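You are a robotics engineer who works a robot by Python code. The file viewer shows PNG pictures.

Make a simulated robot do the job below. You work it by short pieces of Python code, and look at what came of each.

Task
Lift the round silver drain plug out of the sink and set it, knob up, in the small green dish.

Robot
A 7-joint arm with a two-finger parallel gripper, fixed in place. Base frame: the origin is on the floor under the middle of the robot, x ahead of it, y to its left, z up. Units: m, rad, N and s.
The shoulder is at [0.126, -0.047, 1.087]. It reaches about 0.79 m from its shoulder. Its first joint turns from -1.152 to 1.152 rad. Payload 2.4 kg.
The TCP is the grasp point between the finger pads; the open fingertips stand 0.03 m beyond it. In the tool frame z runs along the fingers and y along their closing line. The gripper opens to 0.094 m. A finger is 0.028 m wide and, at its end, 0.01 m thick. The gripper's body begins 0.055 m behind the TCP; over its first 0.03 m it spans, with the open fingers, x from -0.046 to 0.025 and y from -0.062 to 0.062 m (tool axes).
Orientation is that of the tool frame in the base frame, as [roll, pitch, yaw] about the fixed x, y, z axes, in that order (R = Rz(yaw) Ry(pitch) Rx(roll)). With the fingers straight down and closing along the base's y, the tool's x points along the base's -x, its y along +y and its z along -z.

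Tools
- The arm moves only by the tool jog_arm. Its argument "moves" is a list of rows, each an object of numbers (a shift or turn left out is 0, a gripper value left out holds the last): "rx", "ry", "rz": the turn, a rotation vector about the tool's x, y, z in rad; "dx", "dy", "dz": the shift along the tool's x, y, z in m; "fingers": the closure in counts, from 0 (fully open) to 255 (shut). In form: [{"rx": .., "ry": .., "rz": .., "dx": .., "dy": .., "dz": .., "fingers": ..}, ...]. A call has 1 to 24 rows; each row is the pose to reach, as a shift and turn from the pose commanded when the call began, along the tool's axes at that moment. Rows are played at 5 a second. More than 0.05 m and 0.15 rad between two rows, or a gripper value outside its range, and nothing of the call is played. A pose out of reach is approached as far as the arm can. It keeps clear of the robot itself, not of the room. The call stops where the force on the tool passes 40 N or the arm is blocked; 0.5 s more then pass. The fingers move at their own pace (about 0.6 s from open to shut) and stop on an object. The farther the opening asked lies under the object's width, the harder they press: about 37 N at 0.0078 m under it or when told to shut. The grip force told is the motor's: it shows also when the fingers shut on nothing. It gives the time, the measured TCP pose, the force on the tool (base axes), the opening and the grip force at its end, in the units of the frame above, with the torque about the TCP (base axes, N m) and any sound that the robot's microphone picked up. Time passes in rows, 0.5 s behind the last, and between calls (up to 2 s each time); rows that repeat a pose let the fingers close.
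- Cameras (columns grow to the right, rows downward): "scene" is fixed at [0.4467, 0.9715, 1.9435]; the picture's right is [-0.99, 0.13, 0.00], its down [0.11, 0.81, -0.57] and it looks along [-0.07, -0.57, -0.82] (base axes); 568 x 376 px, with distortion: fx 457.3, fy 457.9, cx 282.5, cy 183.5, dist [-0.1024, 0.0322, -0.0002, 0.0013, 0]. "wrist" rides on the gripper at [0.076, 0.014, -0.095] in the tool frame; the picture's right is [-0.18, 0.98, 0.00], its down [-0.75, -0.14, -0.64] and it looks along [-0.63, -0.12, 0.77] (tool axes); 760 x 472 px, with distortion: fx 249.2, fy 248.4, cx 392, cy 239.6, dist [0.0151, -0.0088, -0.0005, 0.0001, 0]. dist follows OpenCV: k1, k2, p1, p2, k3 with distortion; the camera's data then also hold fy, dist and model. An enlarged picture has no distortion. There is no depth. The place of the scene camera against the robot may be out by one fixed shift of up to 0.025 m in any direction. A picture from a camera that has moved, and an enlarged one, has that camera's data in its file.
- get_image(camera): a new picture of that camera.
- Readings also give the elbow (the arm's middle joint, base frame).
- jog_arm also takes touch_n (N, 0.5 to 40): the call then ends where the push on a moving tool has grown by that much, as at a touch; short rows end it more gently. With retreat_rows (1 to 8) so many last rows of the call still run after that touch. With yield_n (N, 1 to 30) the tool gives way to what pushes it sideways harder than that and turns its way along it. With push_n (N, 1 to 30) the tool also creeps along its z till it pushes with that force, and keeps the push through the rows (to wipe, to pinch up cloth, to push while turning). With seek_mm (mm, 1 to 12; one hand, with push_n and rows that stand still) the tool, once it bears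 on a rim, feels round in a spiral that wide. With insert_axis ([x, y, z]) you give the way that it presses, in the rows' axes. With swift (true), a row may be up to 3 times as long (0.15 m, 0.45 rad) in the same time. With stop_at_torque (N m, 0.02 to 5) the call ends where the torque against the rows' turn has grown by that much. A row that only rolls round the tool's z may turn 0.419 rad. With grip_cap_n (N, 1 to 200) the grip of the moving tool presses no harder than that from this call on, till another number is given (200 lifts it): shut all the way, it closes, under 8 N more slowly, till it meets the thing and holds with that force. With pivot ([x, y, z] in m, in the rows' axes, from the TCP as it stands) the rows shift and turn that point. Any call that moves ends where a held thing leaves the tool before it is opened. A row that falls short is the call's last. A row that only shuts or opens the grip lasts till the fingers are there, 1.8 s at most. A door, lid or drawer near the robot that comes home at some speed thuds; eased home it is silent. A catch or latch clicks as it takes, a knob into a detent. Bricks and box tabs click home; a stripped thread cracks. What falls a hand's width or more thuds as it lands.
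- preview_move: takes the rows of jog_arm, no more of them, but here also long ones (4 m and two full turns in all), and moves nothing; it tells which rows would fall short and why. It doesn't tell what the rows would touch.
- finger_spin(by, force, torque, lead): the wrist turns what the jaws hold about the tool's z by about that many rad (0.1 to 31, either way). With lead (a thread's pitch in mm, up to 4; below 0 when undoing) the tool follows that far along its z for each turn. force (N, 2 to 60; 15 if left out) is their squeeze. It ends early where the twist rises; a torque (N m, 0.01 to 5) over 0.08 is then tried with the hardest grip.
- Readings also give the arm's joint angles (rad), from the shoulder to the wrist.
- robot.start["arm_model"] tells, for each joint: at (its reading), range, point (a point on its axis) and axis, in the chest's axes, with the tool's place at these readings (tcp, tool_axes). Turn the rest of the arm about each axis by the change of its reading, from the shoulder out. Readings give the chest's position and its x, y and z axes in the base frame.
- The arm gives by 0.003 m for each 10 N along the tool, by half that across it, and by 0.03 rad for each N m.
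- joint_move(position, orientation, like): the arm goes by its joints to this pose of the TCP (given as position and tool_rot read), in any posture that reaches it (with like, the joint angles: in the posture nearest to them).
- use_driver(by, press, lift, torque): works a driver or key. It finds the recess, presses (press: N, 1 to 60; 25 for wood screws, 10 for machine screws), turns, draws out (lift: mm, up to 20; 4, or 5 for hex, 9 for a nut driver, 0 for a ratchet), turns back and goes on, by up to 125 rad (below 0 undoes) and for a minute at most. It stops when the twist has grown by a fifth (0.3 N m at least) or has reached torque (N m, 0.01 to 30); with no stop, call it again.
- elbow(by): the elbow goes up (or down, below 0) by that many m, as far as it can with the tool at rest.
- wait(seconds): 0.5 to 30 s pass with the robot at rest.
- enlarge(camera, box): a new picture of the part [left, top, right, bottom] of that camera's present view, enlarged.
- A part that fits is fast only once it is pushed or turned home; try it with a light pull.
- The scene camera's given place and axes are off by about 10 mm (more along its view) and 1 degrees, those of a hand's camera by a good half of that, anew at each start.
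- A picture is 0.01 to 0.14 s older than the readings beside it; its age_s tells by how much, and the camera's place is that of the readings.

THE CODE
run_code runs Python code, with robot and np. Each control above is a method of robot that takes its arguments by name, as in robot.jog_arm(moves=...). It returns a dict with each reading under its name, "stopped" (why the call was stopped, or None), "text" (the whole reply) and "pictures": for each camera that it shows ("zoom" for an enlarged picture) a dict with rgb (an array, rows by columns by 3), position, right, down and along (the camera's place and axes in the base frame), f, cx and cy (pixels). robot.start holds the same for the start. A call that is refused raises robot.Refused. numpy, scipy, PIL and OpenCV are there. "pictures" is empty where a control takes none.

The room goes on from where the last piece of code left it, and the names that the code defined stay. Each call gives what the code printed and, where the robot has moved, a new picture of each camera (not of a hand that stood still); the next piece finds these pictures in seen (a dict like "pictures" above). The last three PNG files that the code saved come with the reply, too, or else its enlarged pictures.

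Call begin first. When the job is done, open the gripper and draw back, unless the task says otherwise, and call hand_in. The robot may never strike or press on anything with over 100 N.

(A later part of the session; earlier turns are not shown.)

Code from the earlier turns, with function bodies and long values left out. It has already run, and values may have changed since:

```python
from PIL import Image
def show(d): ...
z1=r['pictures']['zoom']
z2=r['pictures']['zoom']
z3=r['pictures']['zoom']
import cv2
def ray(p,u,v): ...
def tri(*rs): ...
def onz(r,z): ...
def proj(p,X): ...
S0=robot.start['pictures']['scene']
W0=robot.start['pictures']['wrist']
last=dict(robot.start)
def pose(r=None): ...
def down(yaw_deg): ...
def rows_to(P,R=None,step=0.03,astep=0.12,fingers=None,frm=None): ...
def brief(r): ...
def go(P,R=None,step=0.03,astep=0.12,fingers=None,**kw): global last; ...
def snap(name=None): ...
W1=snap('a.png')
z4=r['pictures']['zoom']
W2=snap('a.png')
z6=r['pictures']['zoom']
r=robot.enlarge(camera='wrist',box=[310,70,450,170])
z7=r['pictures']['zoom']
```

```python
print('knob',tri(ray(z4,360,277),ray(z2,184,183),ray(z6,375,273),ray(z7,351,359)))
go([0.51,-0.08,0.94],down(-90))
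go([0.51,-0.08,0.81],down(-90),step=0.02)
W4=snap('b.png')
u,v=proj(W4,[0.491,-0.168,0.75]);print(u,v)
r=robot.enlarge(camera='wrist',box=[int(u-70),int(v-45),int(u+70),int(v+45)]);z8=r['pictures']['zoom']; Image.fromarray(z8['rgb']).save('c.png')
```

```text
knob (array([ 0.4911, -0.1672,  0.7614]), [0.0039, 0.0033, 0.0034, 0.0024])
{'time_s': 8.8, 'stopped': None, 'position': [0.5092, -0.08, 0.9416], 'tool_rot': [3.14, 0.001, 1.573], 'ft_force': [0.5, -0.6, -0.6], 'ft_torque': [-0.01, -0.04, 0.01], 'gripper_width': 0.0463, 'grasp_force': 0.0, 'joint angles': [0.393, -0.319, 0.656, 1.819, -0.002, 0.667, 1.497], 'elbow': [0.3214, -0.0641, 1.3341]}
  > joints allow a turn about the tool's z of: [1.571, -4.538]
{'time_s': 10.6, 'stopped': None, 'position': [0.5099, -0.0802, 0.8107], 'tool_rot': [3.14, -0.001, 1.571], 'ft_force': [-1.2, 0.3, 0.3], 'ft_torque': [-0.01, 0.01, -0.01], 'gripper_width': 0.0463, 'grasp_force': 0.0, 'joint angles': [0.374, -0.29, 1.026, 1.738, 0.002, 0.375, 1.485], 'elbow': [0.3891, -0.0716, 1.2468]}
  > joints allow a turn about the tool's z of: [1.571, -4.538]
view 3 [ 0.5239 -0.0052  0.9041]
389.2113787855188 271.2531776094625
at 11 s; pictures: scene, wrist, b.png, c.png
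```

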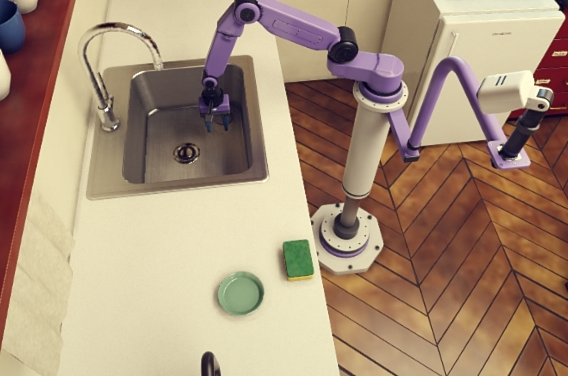

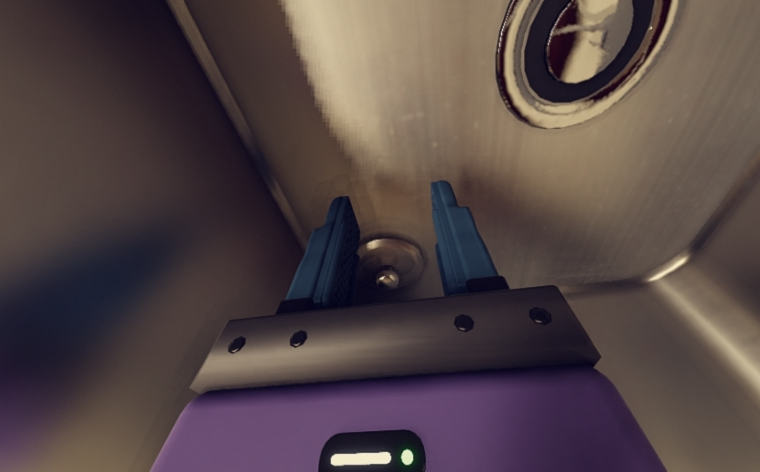

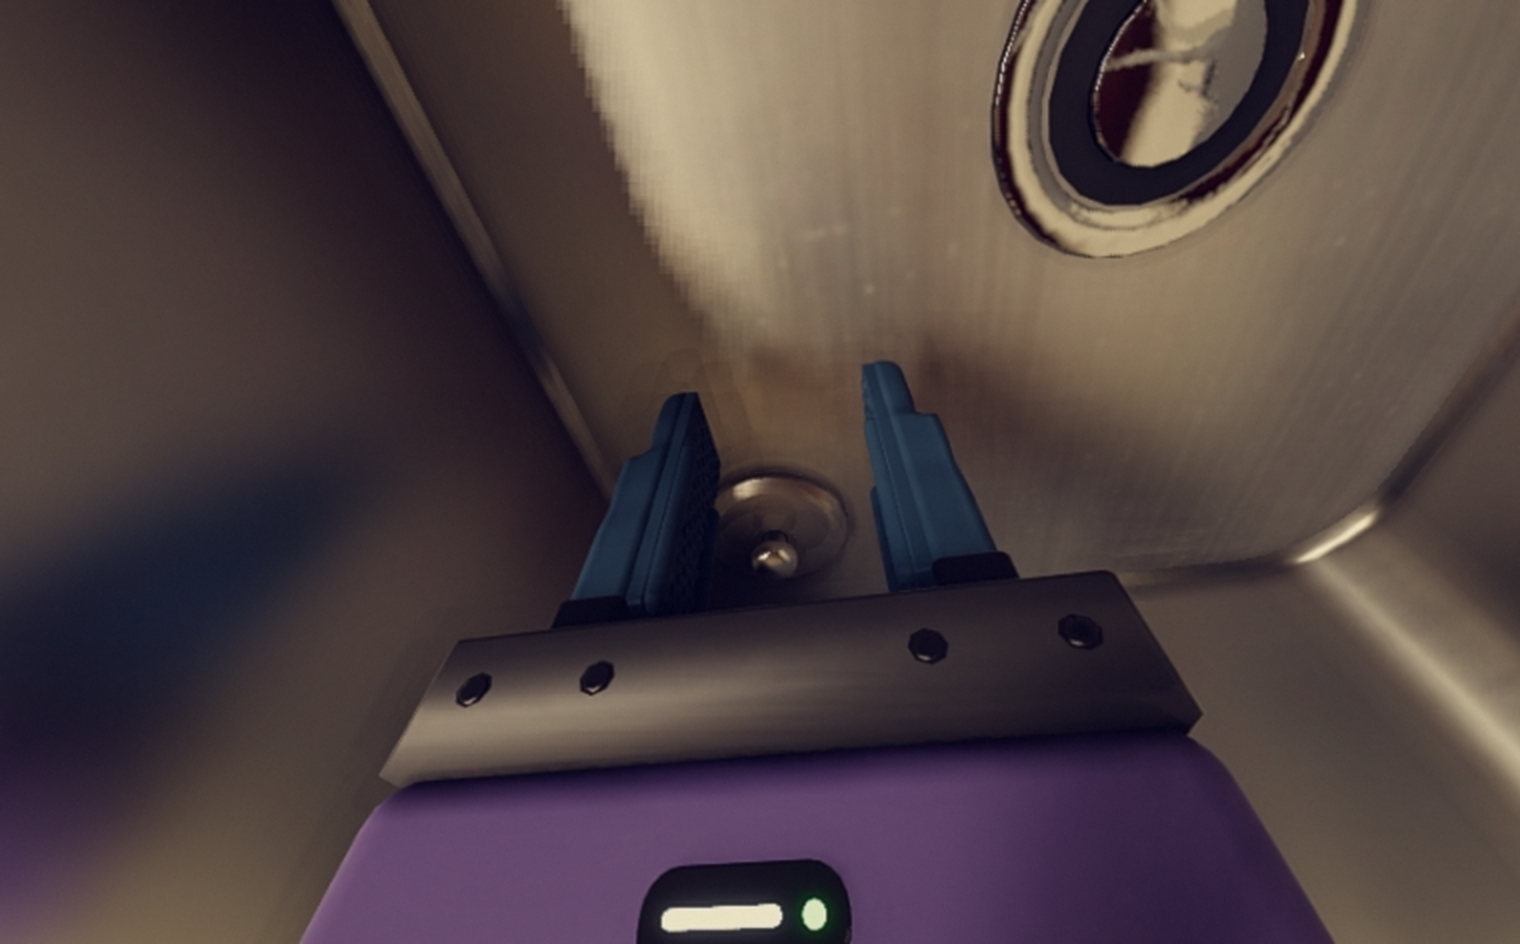

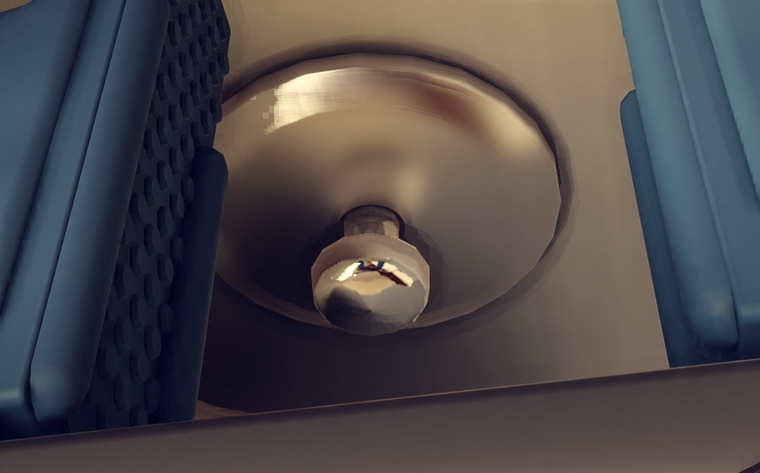

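```python
K,e=tri(ray(z6,375,273),ray(z7,351,358),ray(z8,370,285));print('knob',K,e)
def dia(p,a,b,X):
    r1=ray(p,*a)[1];r2=ray(p,*b)[1];return np.arccos(r1@r2)*np.linalg.norm(X-p['position'])
print('knob dia',dia(z8,(311,280),(430,280),K),dia(z7,(311,358),(391,358),K))
# disc rim fit
from scipy.optimize import least_squares
pts=[(z8,[(362,54),(440,63),(515,104),(553,160),(561,205),(540,262),(485,305),(440,322),(300,63),(240,90),(260,303)]),
     (z7,[(343,188),(410,205),(465,255),(485,315),(470,390),(430,435),(360,457),(270,425),(230,365),(224,300),(255,230),(295,198)]),
     (z6,[(370,105),(440,124),(488,180),(503,250),(480,335),(430,382),(370,394),(300,365),(255,305),(247,245),(270,165),(315,120)])]
def res(q):
    out=[]
    for p,l in pts:
        for uv in l:
            X=onz(ray(p,*uv),q[2]);out.append(np.hypot(X[0]-q[0],X[1]-q[1])-q[3])
    return out
s=least_squares(res,[0.49,-0.168,0.735,0.035]);print('disc',s.x,np.std(s.fun))
# stem base: nearest point (372,205)
for z in (0.735,0.74,0.745): print('stem near',onz(ray(z8,372,205),z), 'sides',onz(ray(z8,342,228),z),onz(ray(z8,403,228),z))
# fingertips
p0,r0=pose();w=last['gripper_width']
for sx in (0.014,-0.014):
  for sy in (-1,1):
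    print(sx,sy,proj(W4,p0+r0.apply([sx,sy*w/2,0.03]))*2, proj(W0,np.array(robot.start['position'])+pose(robot.start)[1].apply([sx,sy*0.0471,0.03]))*2)
r=robot.enlarge(camera='wrist',box=[310,165,470,265]);z9=r['pictures']['zoom']; 
im=z9['rgb'].copy()
im=(255*(im/255.)**0.6).astype(np.uint8)
for sx in (0.014,0,-0.014):
  for sy in (-1,0,1):
    u,v=proj(z9,p0+r0.apply([sx,sy*w/2,0.03]));cv2.circle(im,(int(u),int(v)),3,(255,0,0),-1);print(sx,sy,u,v)
Image.fromarray(im).save('a.png')
```

```text
knob [ 0.4892 -0.1706  0.758 ] [0.0004, 0.0004, 0.0005]
knob dia 0.02009584904586385 0.019571340638547038
disc [ 0.4891 -0.1706  0.7393  0.0341] 0.000569461485065473
stem near [ 0.4879 -0.1749  0.735 ] sides [ 0.4812 -0.1799  0.735 ] [ 0.4924 -0.182   0.735 ]
stem near [ 0.489  -0.1699  0.74  ] sides [ 0.4824 -0.1748  0.74  ] [ 0.4933 -0.1768  0.74  ]
stem near [ 0.49   -0.1649  0.745 ] sides [ 0.4837 -0.1696  0.745 ] [ 0.4943 -0.1716  0.745 ]
0.014 -1 [691.904  378.3187] [609.1545 400.7481]
0.014 1 [860.104  349.4202] [943.4261 344.4274]
-0.014 -1 [719.065 457.465] [644.2449 474.5748]
-0.014 1 [868.2666 434.9232] [941.5261 430.3099]
0.014 -1 172.29451790511632 113.88195723454956
0.014 0 366.38434284171547 80.47884568798122
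0.014 1 568.5440397511452 45.686898669161394
0 -1 206.15134514865 213.02936551599288
0 0 388.9449596444125 183.5766593084135
0 1 578.8619819833333 152.97619069687886
-0.014 -1 236.15237924369987 300.8853466713298
-0.014 0 408.8899955995345 274.7217559845014
-0.014 1 587.9617741678877 247.59876553884502
at 11 s; pictures: a.png
```

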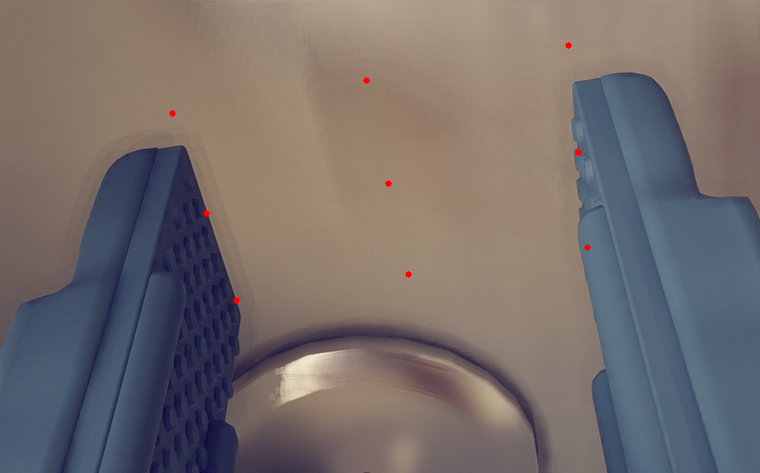

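```python
go([0.4895,-0.1675,0.812],down(-90),step=0.015,fingers=150,touch_n=6)
W5=snap()
u,v=proj(W5,K);print(u,v)
r=robot.enlarge(camera='wrist',box=[300,120,480,240]);z10=r['pictures']['zoom']; Image.fromarray((255*(z10['rgb']/255.)**0.7).astype(np.uint8)).save('a.png')
r=robot.enlarge(camera='scene',box=[170,40,290,150]); Image.fromarray(r['pictures']['zoom']['rgb']).resize((1136,754)).save('b.png')
```

```text
{'time_s': 14.7, 'stopped': None, 'position': [0.4906, -0.1687, 0.8109], 'tool_rot': [3.14, -0.001, 1.571], 'ft_force': [0.2, -0.4, 0.1], 'ft_torque': [-0.03, -0.02, 0.02], 'gripper_width': 0.0382, 'grasp_force': 0.0, 'joint angles': [0.497, -0.223, 1.023, 1.737, 0.003, 0.38, 1.293], 'elbow': [0.3685, -0.1369, 1.2498]}
  > joints allow a turn about the tool's z of: [1.745, -4.363]
view 4 [ 0.5035 -0.0913  0.905 ]
392.1420904594257 190.63710596985354
at 15 s; pictures: scene, wrist, a.png, b.png
```

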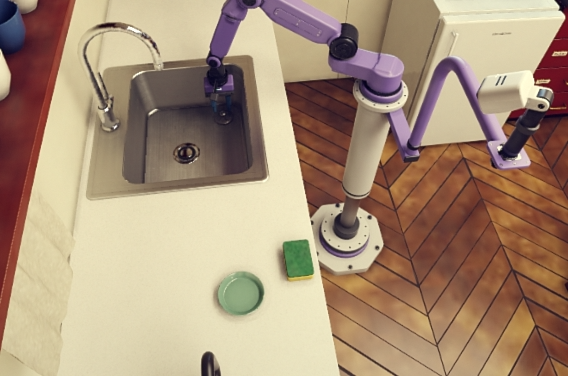

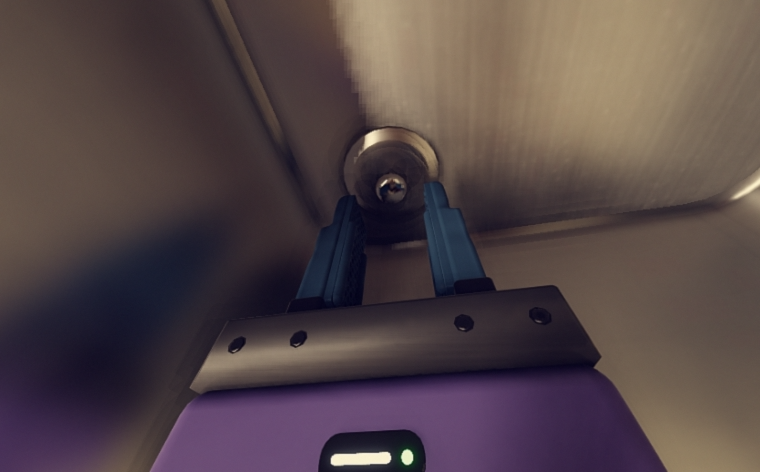

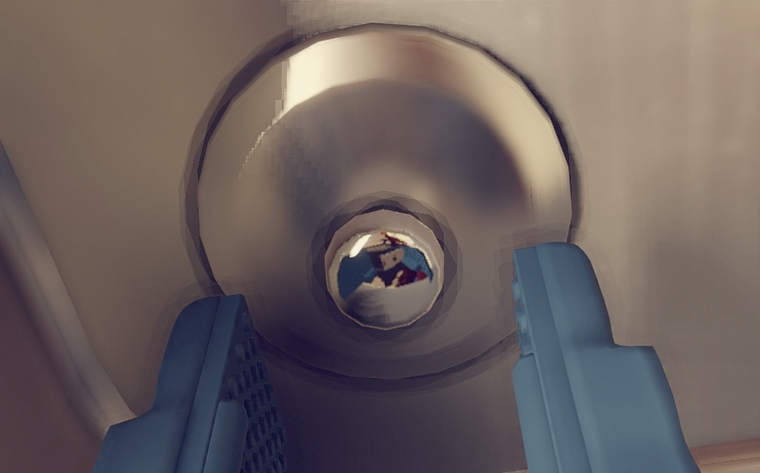

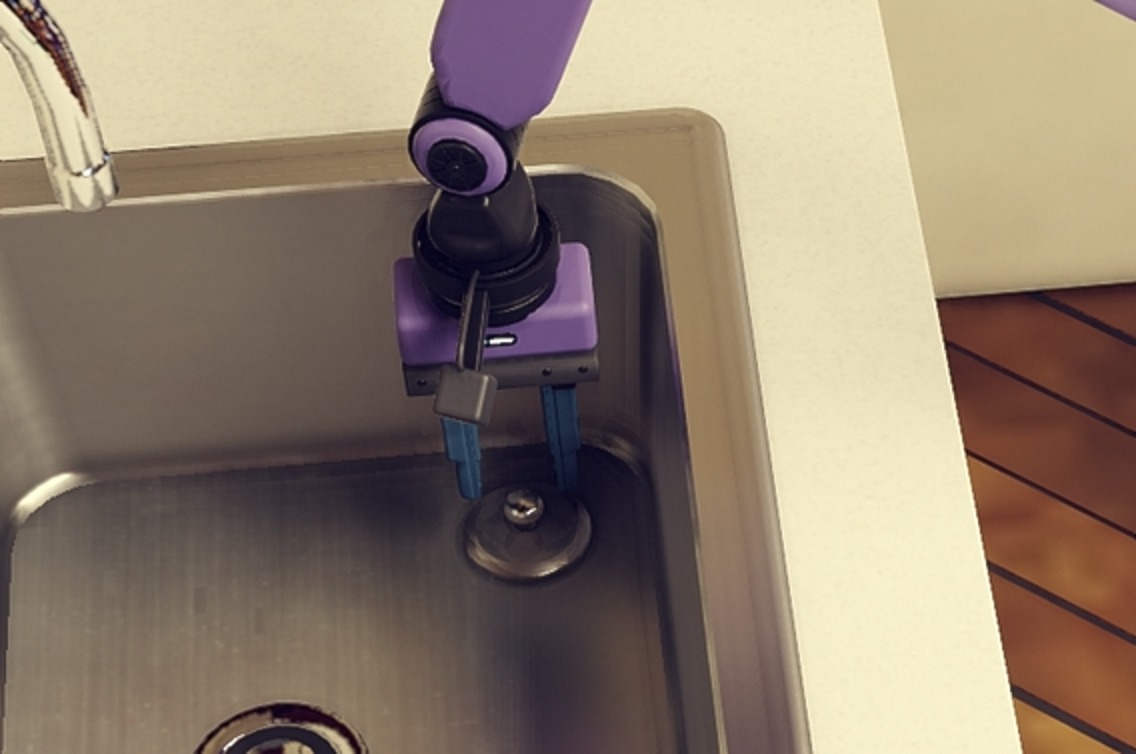

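```python
print('knob',tri(ray(z7,351,358),ray(z8,370,285),ray(z10,384,270)))
r=robot.wait(seconds=0.5);last=r;brief(r)
go([0.4893,-0.1675,0.785],down(-90),step=0.008,touch_n=4)
r=robot.enlarge(camera='wrist',box=[300,140,480,260]);z11=r['pictures']['zoom']; Image.fromarray((255*(z11['rgb']/255.)**0.7).astype(np.uint8)).save('a.png')
r=robot.enlarge(camera='scene',box=[190,85,260,135]); Image.fromarray((255*(r['pictures']['zoom']['rgb']/255.)**0.7).astype(np.uint8)).resize((1136,754)).save('b.png')
```

```text
knob (array([ 0.4891, -0.1696,  0.7587]), [0.0007, 0.0003, 0.0008])
{'time_s': 15.2, 'stopped': None, 'position': [0.4906, -0.1688, 0.8109], 'tool_rot': [3.14, -0.001, 1.571], 'ft_force': [0.3, 0.5, 0.7], 'ft_torque': [-0.01, 0.02, -0.01], 'gripper_width': 0.0382, 'grasp_force': 0.1, 'joint angles': [0.497, -0.223, 1.023, 1.737, 0.002, 0.38, 1.293], 'elbow': [0.3685, -0.1369, 1.2498]}
  > mean force: [-0.49, 0.09, -0.29]
{'time_s': 16.6, 'stopped': None, 'position': [0.4889, -0.1673, 0.7856], 'tool_rot': [3.14, -0.001, 1.571], 'ft_force': [0.1, 0.3, 0.3], 'ft_torque': [-0.02, 0.02, 0.05], 'gripper_width': 0.0382, 'grasp_force': 0.2, 'joint angles': [0.492, -0.218, 1.1, 1.705, 0.002, 0.335, 1.293], 'elbow': [0.379, -0.1388, 1.228]}
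  > joints allow a turn about the tool's z of: [1.745, -4.363]
at 17 s; pictures: scene, wrist, a.png, b.png
```

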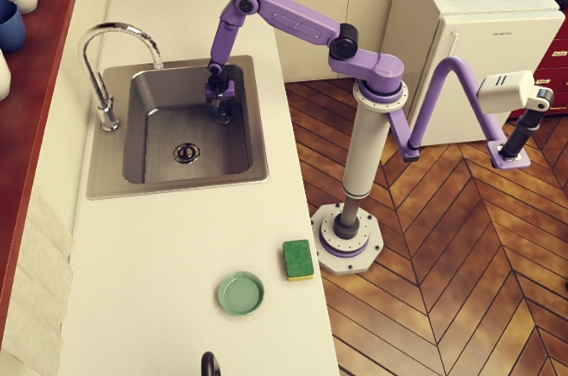

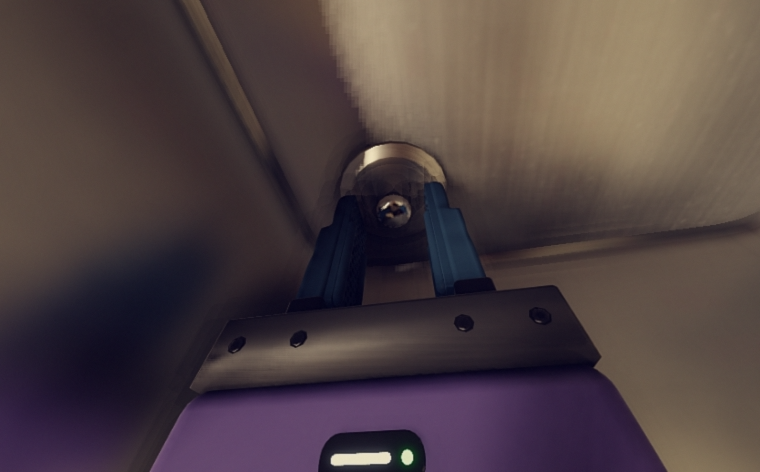

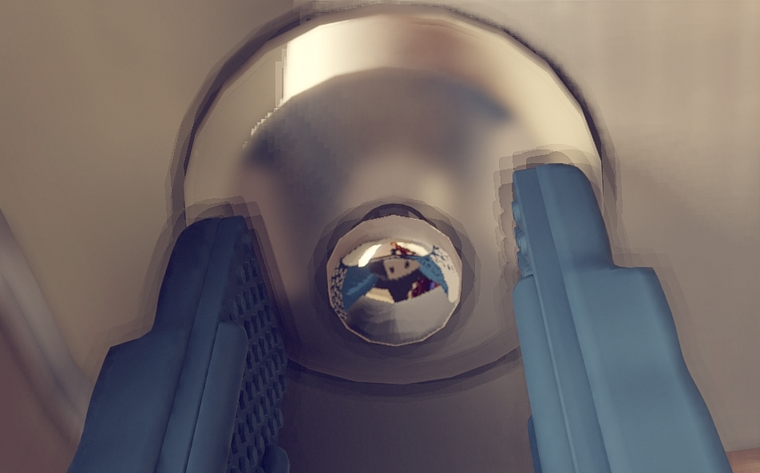

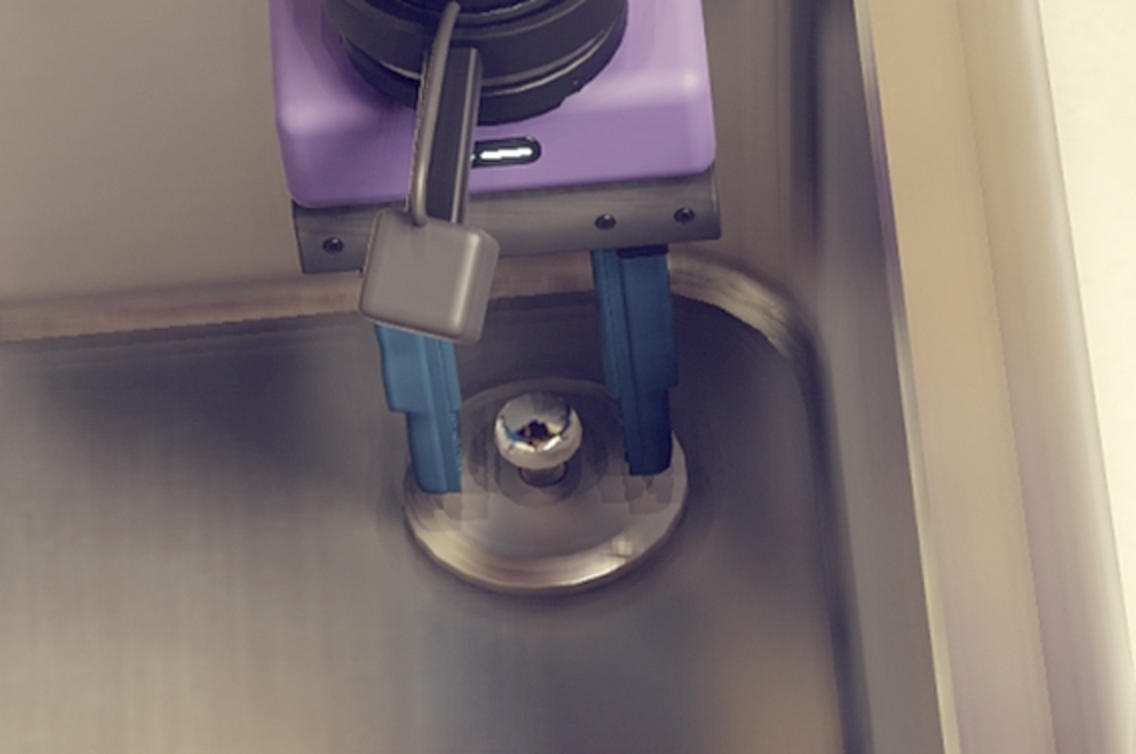

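```python
go([0.4893,-0.1675,0.768],down(-90),step=0.0015,touch_n=2.5)
```

```text
{'time_s': 18.9, 'stopped': "stopped in row 9: the force on the tool changed by as much as was asked; the commanded pose now lies on the row's line, as far along as the tool got", 'position': [0.4886, -0.1672, 0.7768], 'tool_rot': [3.141, -0.001, 1.571], 'ft_force': [-0.3, -0.7, 0.3], 'ft_torque': [-0.02, 0.07, -0.03], 'gripper_width': 0.0382, 'grasp_force': 0.3, 'joint angles': [0.489, -0.215, 1.126, 1.691, 0.002, 0.325, 1.295], 'elbow': [0.3827, -0.1368, 1.2229]}
  > joints allow a turn about the tool's z of: [1.745, -4.363]
  > stopped in row 9: the force on the tool changed by as much as was asked; the commanded pose now lies on the row's line, as far along as the tool got
at 19 s; pictures: scene, wrist
```

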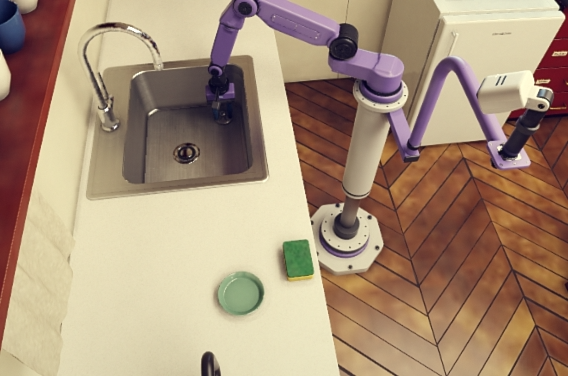

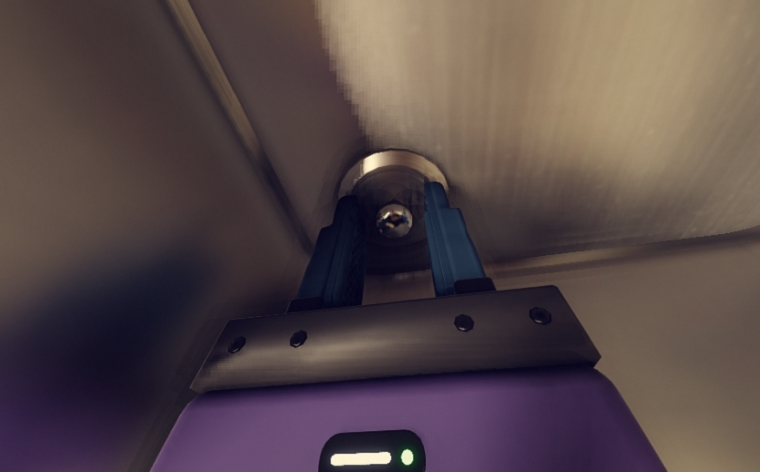

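```python
r=robot.jog_arm(moves=[dict(dz=-0.0017,dy=0.0004)]*2);last=r;brief(r)
r=robot.jog_arm(moves=[dict(fingers=255)]*5,grip_cap_n=25);last=r;brief(r)
Pg=pose()[0]
r=robot.enlarge(camera='wrist',box=[300,140,480,260]);z12=r['pictures']['zoom']; Image.fromarray((255*(z12['rgb']/255.)**0.7).astype(np.uint8)).save('a.png')
r=robot.enlarge(camera='scene',box=[190,85,260,135]); Image.fromarray((255*(r['pictures']['zoom']['rgb']/255.)**0.7).astype(np.uint8)).resize((1136,754)).save('b.png')
```

```text
{'time_s': 19.6, 'stopped': None, 'position': [0.4905, -0.1674, 0.7791], 'tool_rot': [-3.138, 0.003, 1.57], 'ft_force': [-0.1, -0.7, 1.0], 'ft_torque': [0.02, -0.01, 0.02], 'gripper_width': 0.0382, 'grasp_force': 0.0, 'joint angles': [0.483, -0.211, 1.124, 1.689, -0.017, 0.333, 1.314], 'elbow': [0.386, -0.1356, 1.223]}
  > joints allow a turn about the tool's z of: [1.745, -4.363]
{'time_s': 21.8, 'stopped': None, 'position': [0.4905, -0.1673, 0.7791], 'tool_rot': [-3.138, 0.003, 1.57], 'ft_force': [-0.9, 0.3, -0.5], 'ft_torque': [-0.01, -0.02, 0.0], 'gripper_width': 0.0198, 'grasp_force': 21.2, 'joint angles': [0.483, -0.211, 1.124, 1.689, -0.016, 0.333, 1.314], 'elbow': [0.386, -0.1356, 1.223]}
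  > mean force: [0.17, 0.03, 0.01]
  > joints allow a turn about the tool's z of: [1.745, -4.363]
at 22 s; pictures: scene, wrist, a.png, b.png
```

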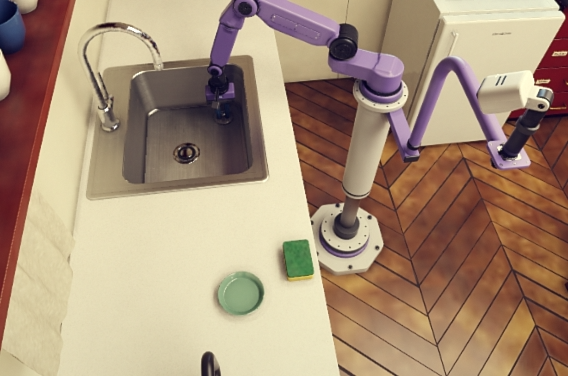

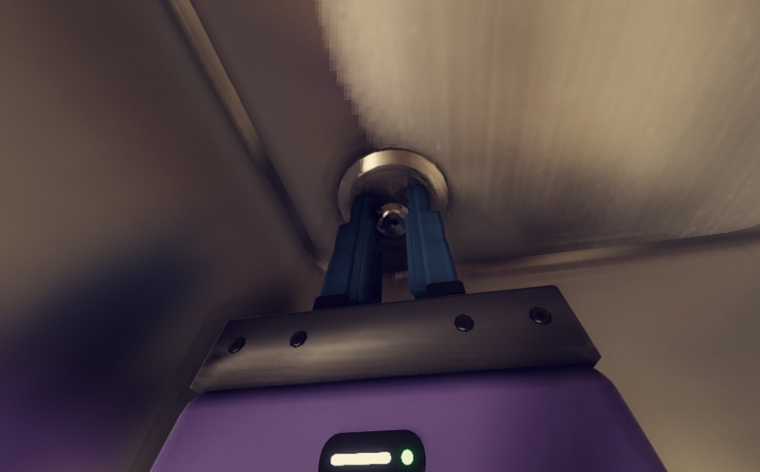

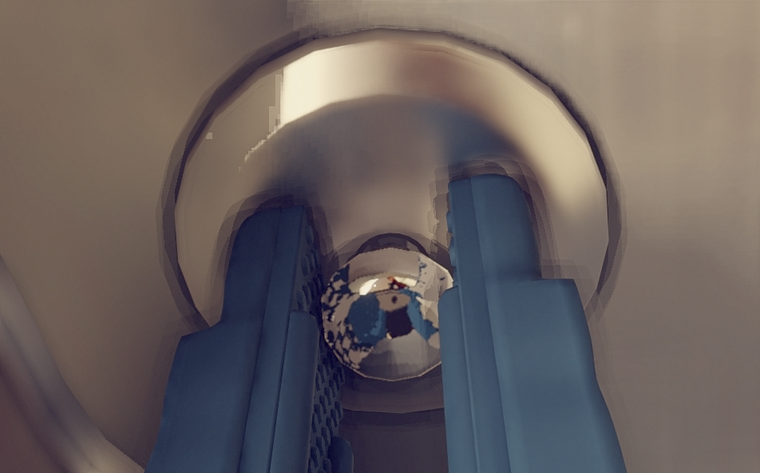

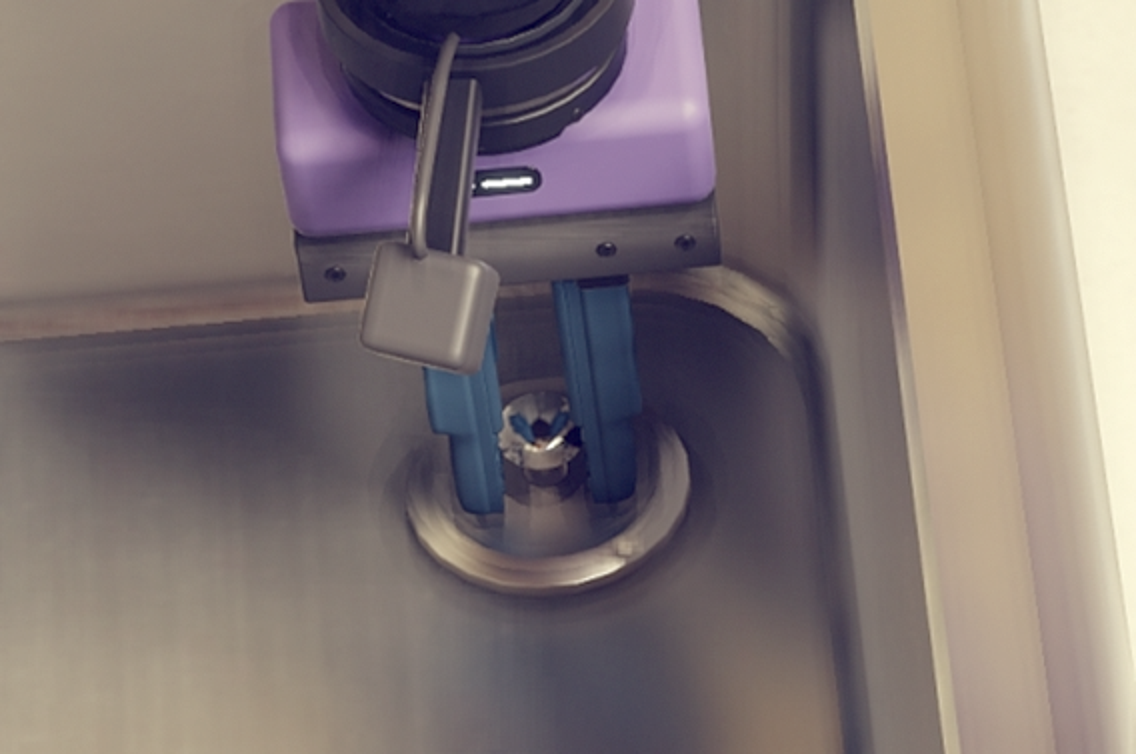

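```python
go([0.492,-0.165,0.82],down(-90),step=0.006)
r=robot.wait(seconds=1);last=r;brief(r)
r=robot.enlarge(camera='wrist',box=[300,140,480,260]);z13=r['pictures']['zoom']; Image.fromarray((255*(z13['rgb']/255.)**0.7).astype(np.uint8)).save('a.png')
```

```text
{'time_s': 23.7, 'stopped': None, 'position': [0.4904, -0.1632, 0.8195], 'tool_rot': [-3.138, 0.003, 1.57], 'ft_force': [-0.6, 0.9, 0.1], 'ft_torque': [0.01, -0.06, -0.02], 'gripper_width': 0.0198, 'grasp_force': 21.5, 'joint angles': [0.476, -0.211, 0.995, 1.754, -0.014, 0.394, 1.316], 'elbow': [0.3687, -0.1272, 1.2585]}
  > joints allow a turn about the tool's z of: [1.745, -4.363]
{'time_s': 24.7, 'stopped': None, 'position': [0.4905, -0.1635, 0.8191], 'tool_rot': [-3.138, 0.003, 1.57], 'ft_force': [-0.2, -0.4, -0.1], 'ft_torque': [0.05, 0.0, 0.0], 'gripper_width': 0.0198, 'grasp_force': 21.2, 'joint angles': [0.478, -0.211, 0.997, 1.754, -0.014, 0.394, 1.316], 'elbow': [0.3687, -0.1272, 1.2585]}
  > mean force: [0.08, 0.3, -0.52]
at 25 s; pictures: scene, wrist, a.png
```

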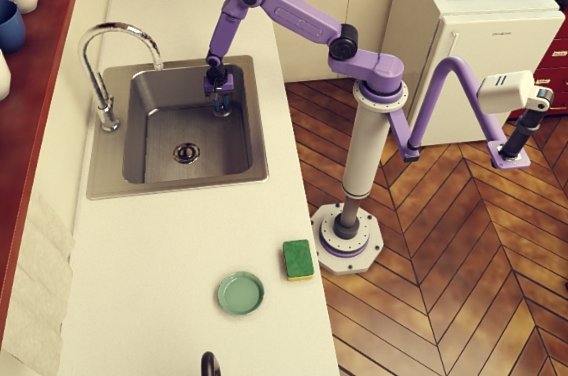

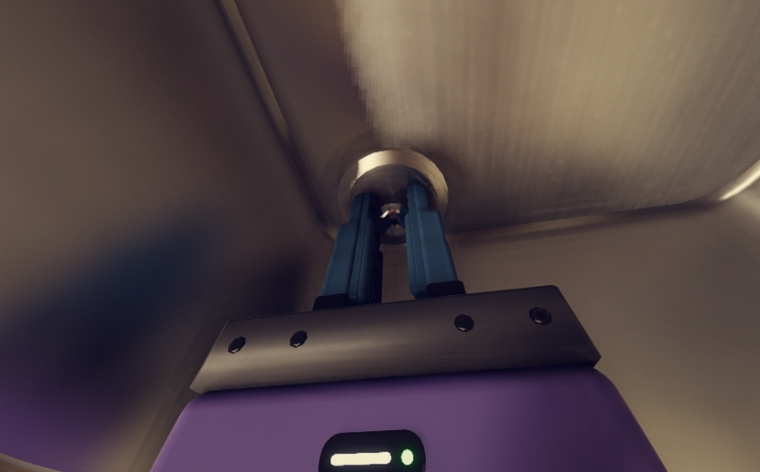

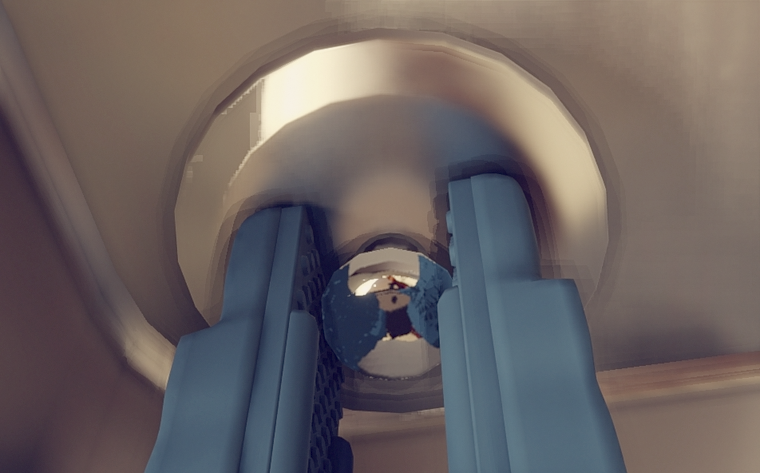

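```python
go([0.495,-0.155,1.05],down(-90),step=0.02)
for z in (0.92,0.94): print('dish',onz(ray(z3,196,237),z))
for z in (0.95,1.05,1.15): print('black thing',onz(ray(S0,208,352),z))
print(robot.preview_move(moves=rows_to([0.46,0.2,1.05],down(-30),step=0.03))['text'])
print(robot.preview_move(moves=rows_to([0.49,0.56,1.0],down(0),step=0.05))['text'])
```

```text
{'time_s': 27.4, 'stopped': None, 'position': [0.4947, -0.1558, 1.0501], 'tool_rot': [-3.139, -0.004, 1.573], 'ft_force': [-0.3, -0.2, -0.6], 'ft_torque': [-0.01, 0.0, -0.02], 'gripper_width': 0.0198, 'grasp_force': 21.3, 'joint angles': [0.438, -0.176, 0.438, 1.714, 0.003, 0.993, 1.306], 'elbow': [0.2681, -0.0952, 1.3744]}
  > joints allow a turn about the tool's z of: [1.745, -4.363]
dish [0.4914 0.5646 0.92  ]
dish [0.4905 0.5725 0.94  ]
black thing [0.5717 0.6993 0.95  ]
black thing [0.5591 0.7267 1.05  ]
black thing [0.5465 0.7541 1.15  ]
every row is in reach
would fall short: row 14, 15 (row 14: the arm can't take that pose from this posture; short by 0.024 m and 0.052 rad; no clear posture reaches the last pose from here; it does with the tool turned by [0.524, 0.0, 0.0] rad about the base axes)
at 27 s; pictures: scene, wrist
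```

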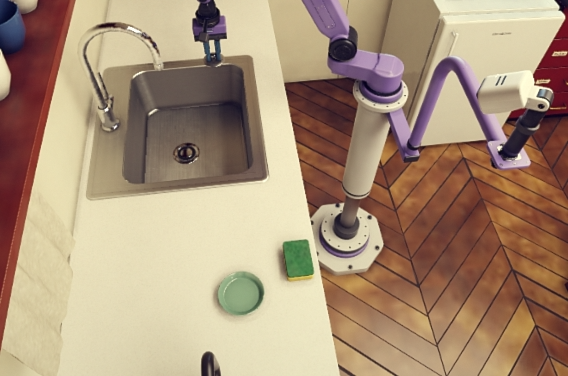

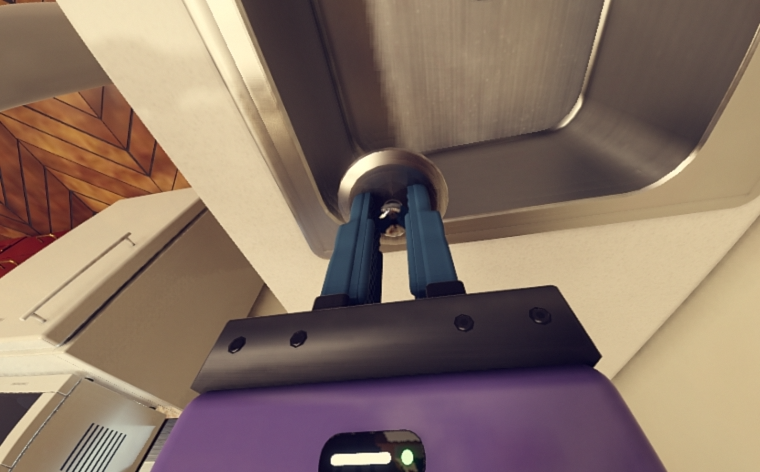

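```python
go([0.46,0.10,1.05],down(-20),step=0.025,astep=0.1)
print(robot.preview_move(moves=rows_to([0.47,0.36,1.05],down(40),step=0.025,astep=0.1))['text'])
go([0.47,0.36,1.05],down(40),step=0.025,astep=0.1)
W6=snap('a.png')
```

```text
{'time_s': 30.5, 'stopped': None, 'position': [0.4599, 0.1003, 1.0507], 'tool_rot': [-3.141, 0.009, 2.795], 'ft_force': [0.0, -0.2, -0.7], 'ft_torque': [-0.02, 0.02, 0.0], 'gripper_width': 0.0198, 'grasp_force': 21.7, 'joint angles': [0.206, -0.579, 0.33, 1.878, -0.009, 0.929, 0.726], 'elbow': [0.2407, 0.0146, 1.3872]}
  > joints allow a turn about the tool's z of: [2.443, -3.84]
every row is in reach
{'time_s': 33.0, 'stopped': None, 'position': [0.4716, 0.3581, 1.0489], 'tool_rot': [3.137, -0.001, -2.447], 'ft_force': [0.3, -0.9, -0.9], 'ft_torque': [-0.02, 0.02, 0.0], 'gripper_width': 0.0198, 'grasp_force': 21.4, 'joint angles': [-0.178, -0.599, 0.742, 1.192, 0.005, 1.21, 0.08], 'elbow': [0.2839, 0.1749, 1.3158]}
  > joints allow a turn about the tool's z of: [2.967, -3.142]
view 5 [0.4028 0.3217 1.1417]
at 33 s; pictures: scene, wrist, a.png
```

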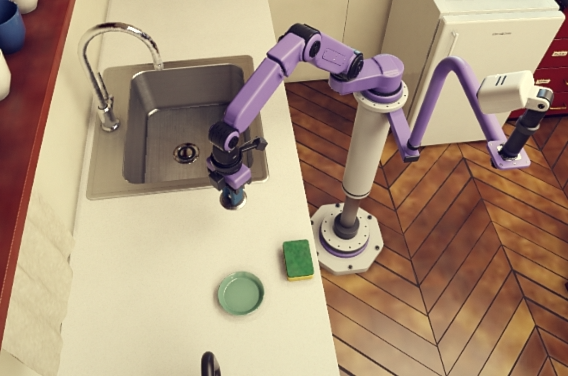

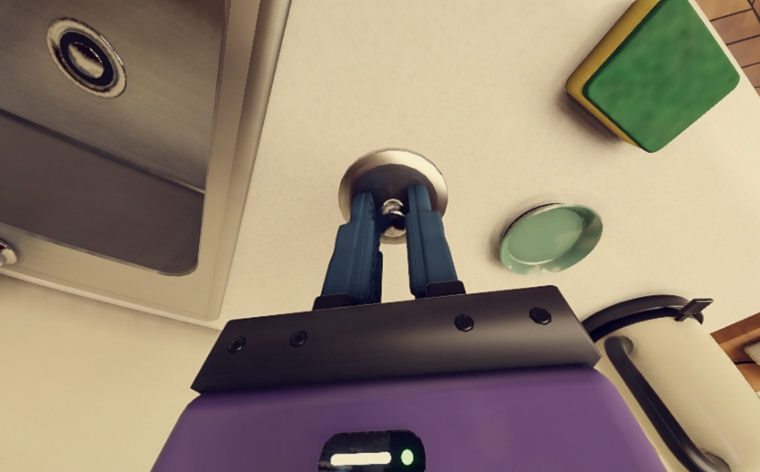

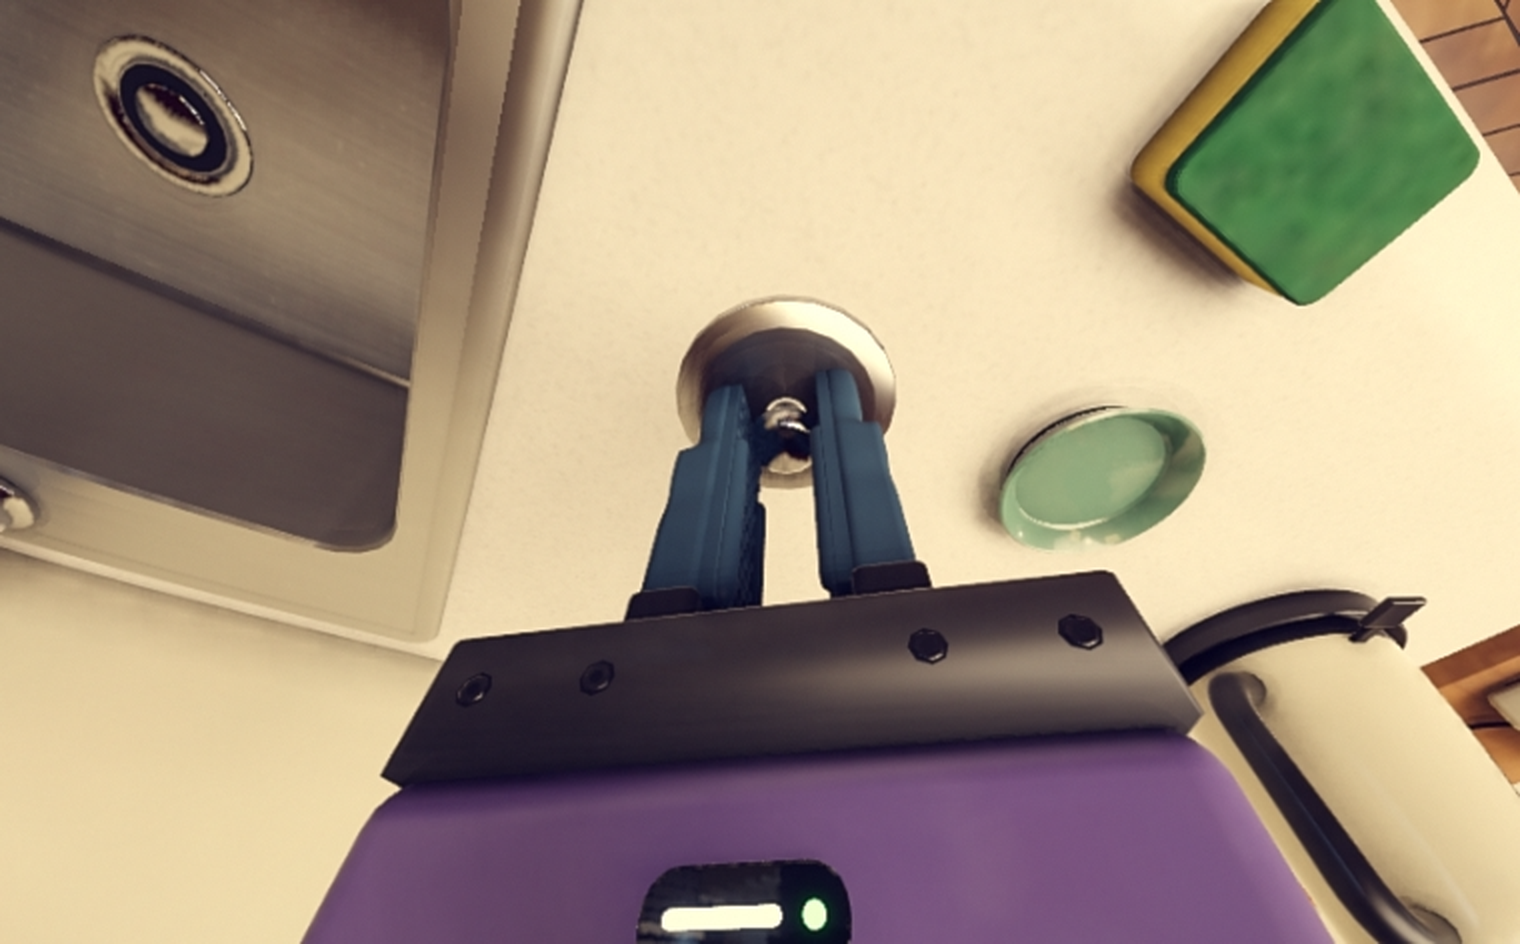

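```python
r=robot.enlarge(camera='wrist',box=[480,185,620,290]);d1=r['pictures']['zoom']; Image.fromarray(d1['rgb']).save('a.png')
print(robot.preview_move(moves=rows_to([0.40,0.50,1.05],down(50),step=0.025,astep=0.1))['text'])
go([0.40,0.50,1.05],down(50),step=0.025,astep=0.1)
W7=snap('b.png')
u,v=proj(W7,[0.49,0.56,0.92]);print(u,v)
r=robot.enlarge(camera='wrist',box=[int(u-90),int(v-60),int(u+90),int(v+60)]);d2=r['pictures']['zoom']; Image.fromarray(d2['rgb']).save('c.png')
```

```text
every row is in reach
{'time_s': 34.9, 'stopped': None, 'position': [0.401, 0.5006, 1.0493], 'tool_rot': [-3.14, -0.001, -2.267], 'ft_force': [0.1, 0.8, -0.7], 'ft_torque': [0.01, 0.02, 0.02], 'gripper_width': 0.0198, 'grasp_force': 21.7, 'joint angles': [-0.49, -0.508, 0.946, 0.805, -0.002, 1.395, 0.126], 'elbow': [0.2541, 0.2752, 1.2697]}
  > joints allow a turn about the tool's z of: [2.967, -3.142]
view 6 [0.3393 0.453  1.1442]
380.9176024128402 238.14907359033106
at 35 s; pictures: scene, wrist, a.png, b.png, c.png
```

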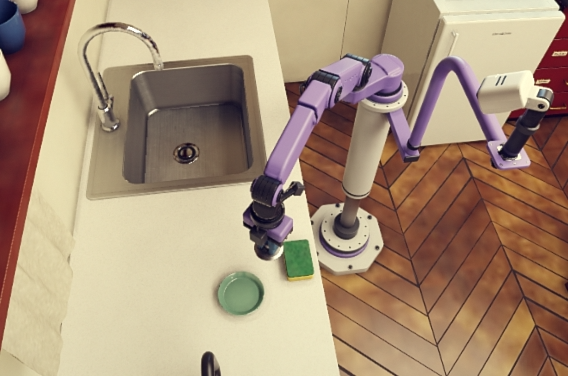

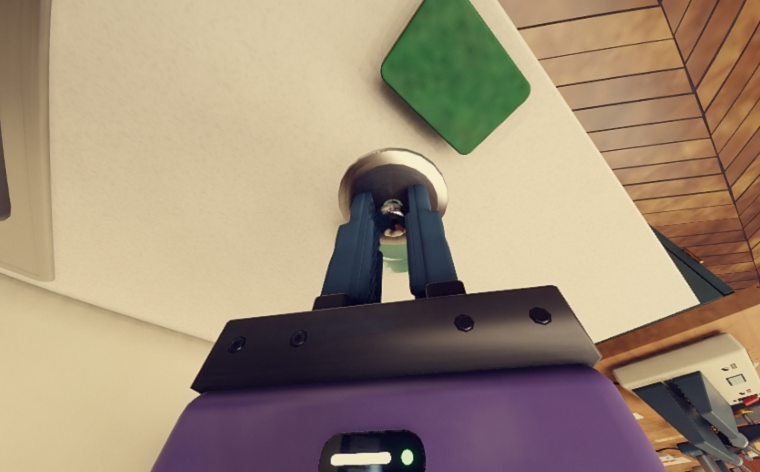

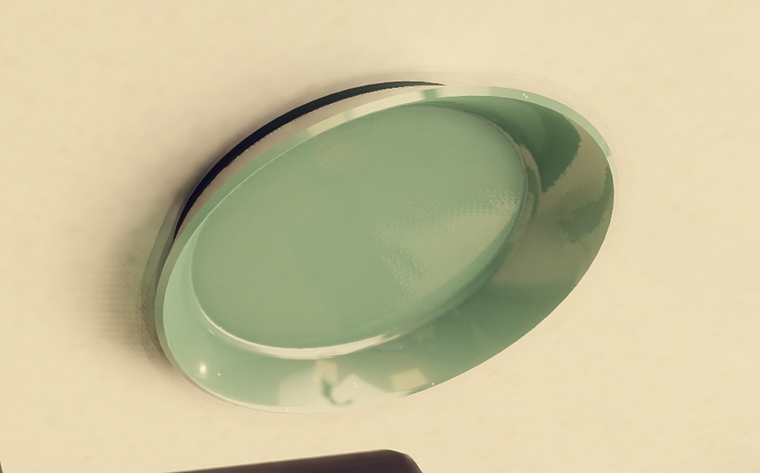

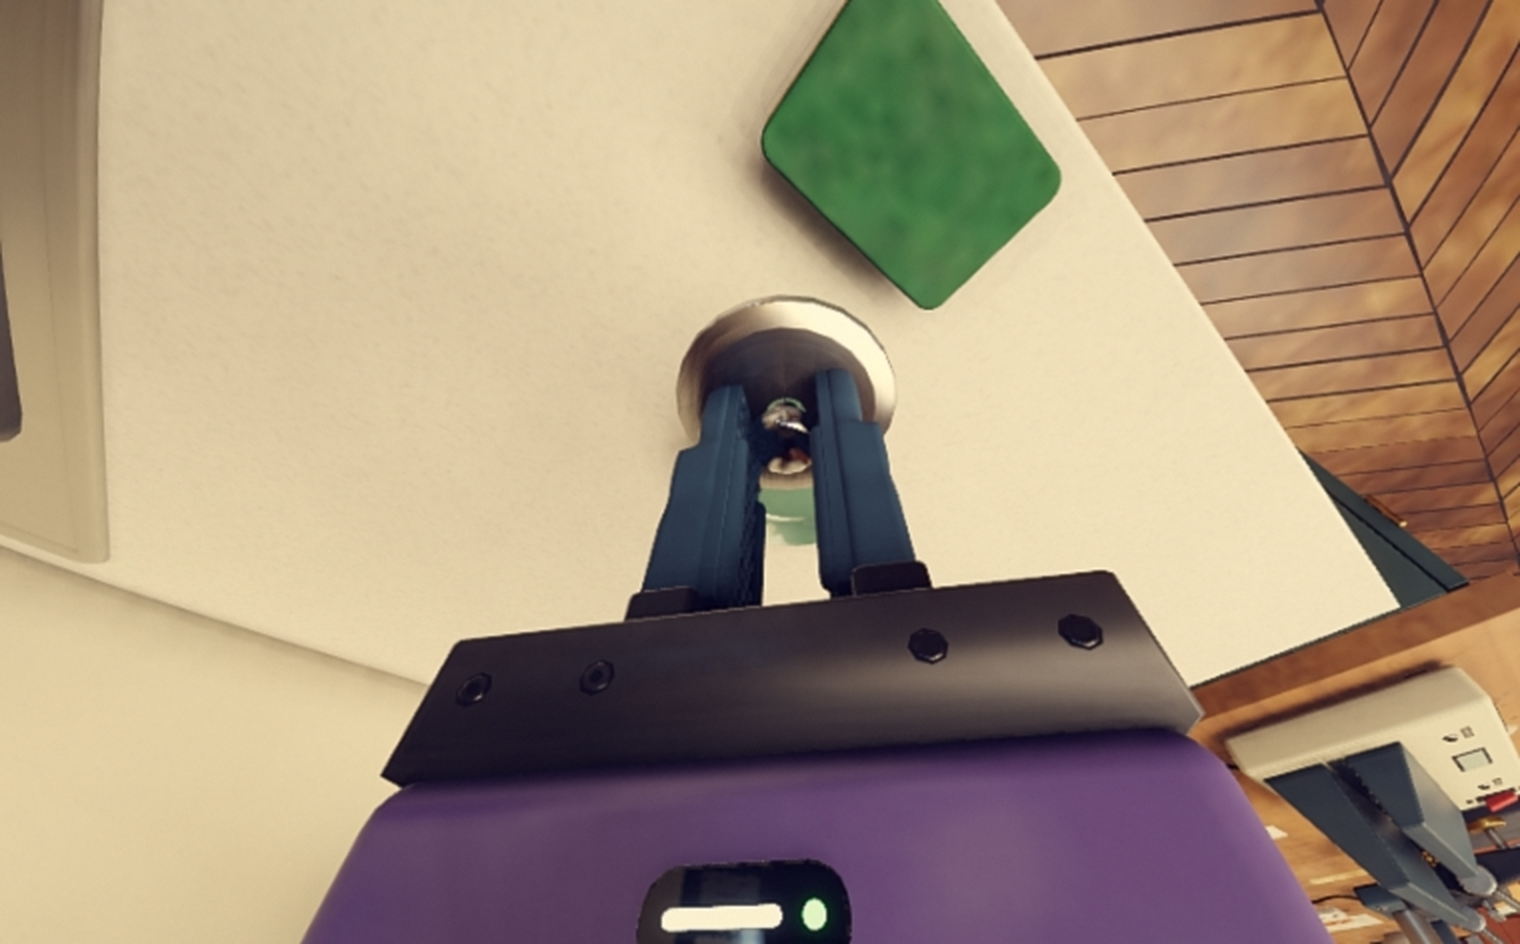

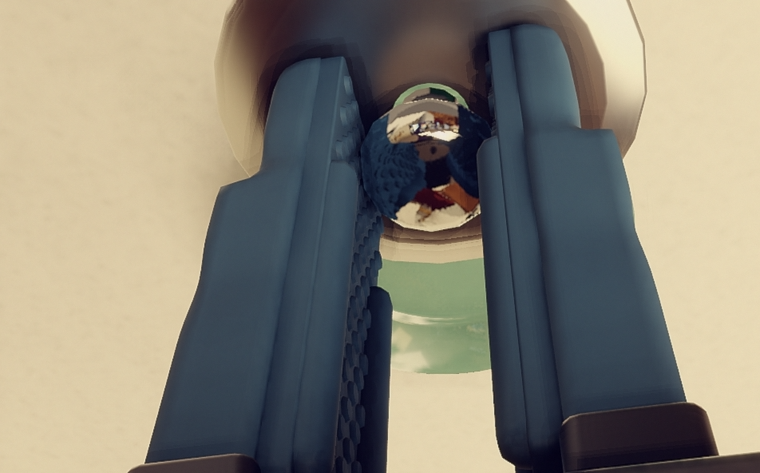

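```python
go([0.40,0.50,1.05],down(-15),step=0.025,astep=0.1)
W8=snap('b.png')
u,v=proj(W8,[0.49,0.56,0.92]);print(u,v)
r=robot.enlarge(camera='wrist',box=[int(u-90),int(v-65),int(u+90),int(v+65)]);d2=r['pictures']['zoom']; Image.fromarray(d2['rgb']).save('c.png')
print('sponge corner',tri(ray(W6,652,152),ray(W7,464,154)))
print('sink corner',tri(ray(W6,218,319),ray(W7,53,280)))
```

```text
{'time_s': 37.7, 'stopped': None, 'position': [0.3998, 0.5012, 1.0498], 'tool_rot': [-3.141, -0.001, 2.878], 'ft_force': [-0.6, -0.3, -0.1], 'ft_torque': [-0.02, -0.01, 0.02], 'gripper_width': 0.0198, 'grasp_force': 21.9, 'joint angles': [-0.553, -0.433, 0.922, 0.846, 0.002, 1.375, 1.248], 'elbow': [0.2523, 0.2756, 1.2748]}
  > joints allow a turn about the tool's z of: [1.745, -4.189]
view 7 [0.3289 0.5358 1.1452]
480.6035178664712 200.5574758377931
sponge corner (array([0.3631, 0.5526, 0.9309]), [0.0006, 0.0006])
sink corner (array([0.8614, 0.2499, 0.9074]), [0.0001, 0.0001])
at 38 s; pictures: scene, wrist, b.png, c.png
```

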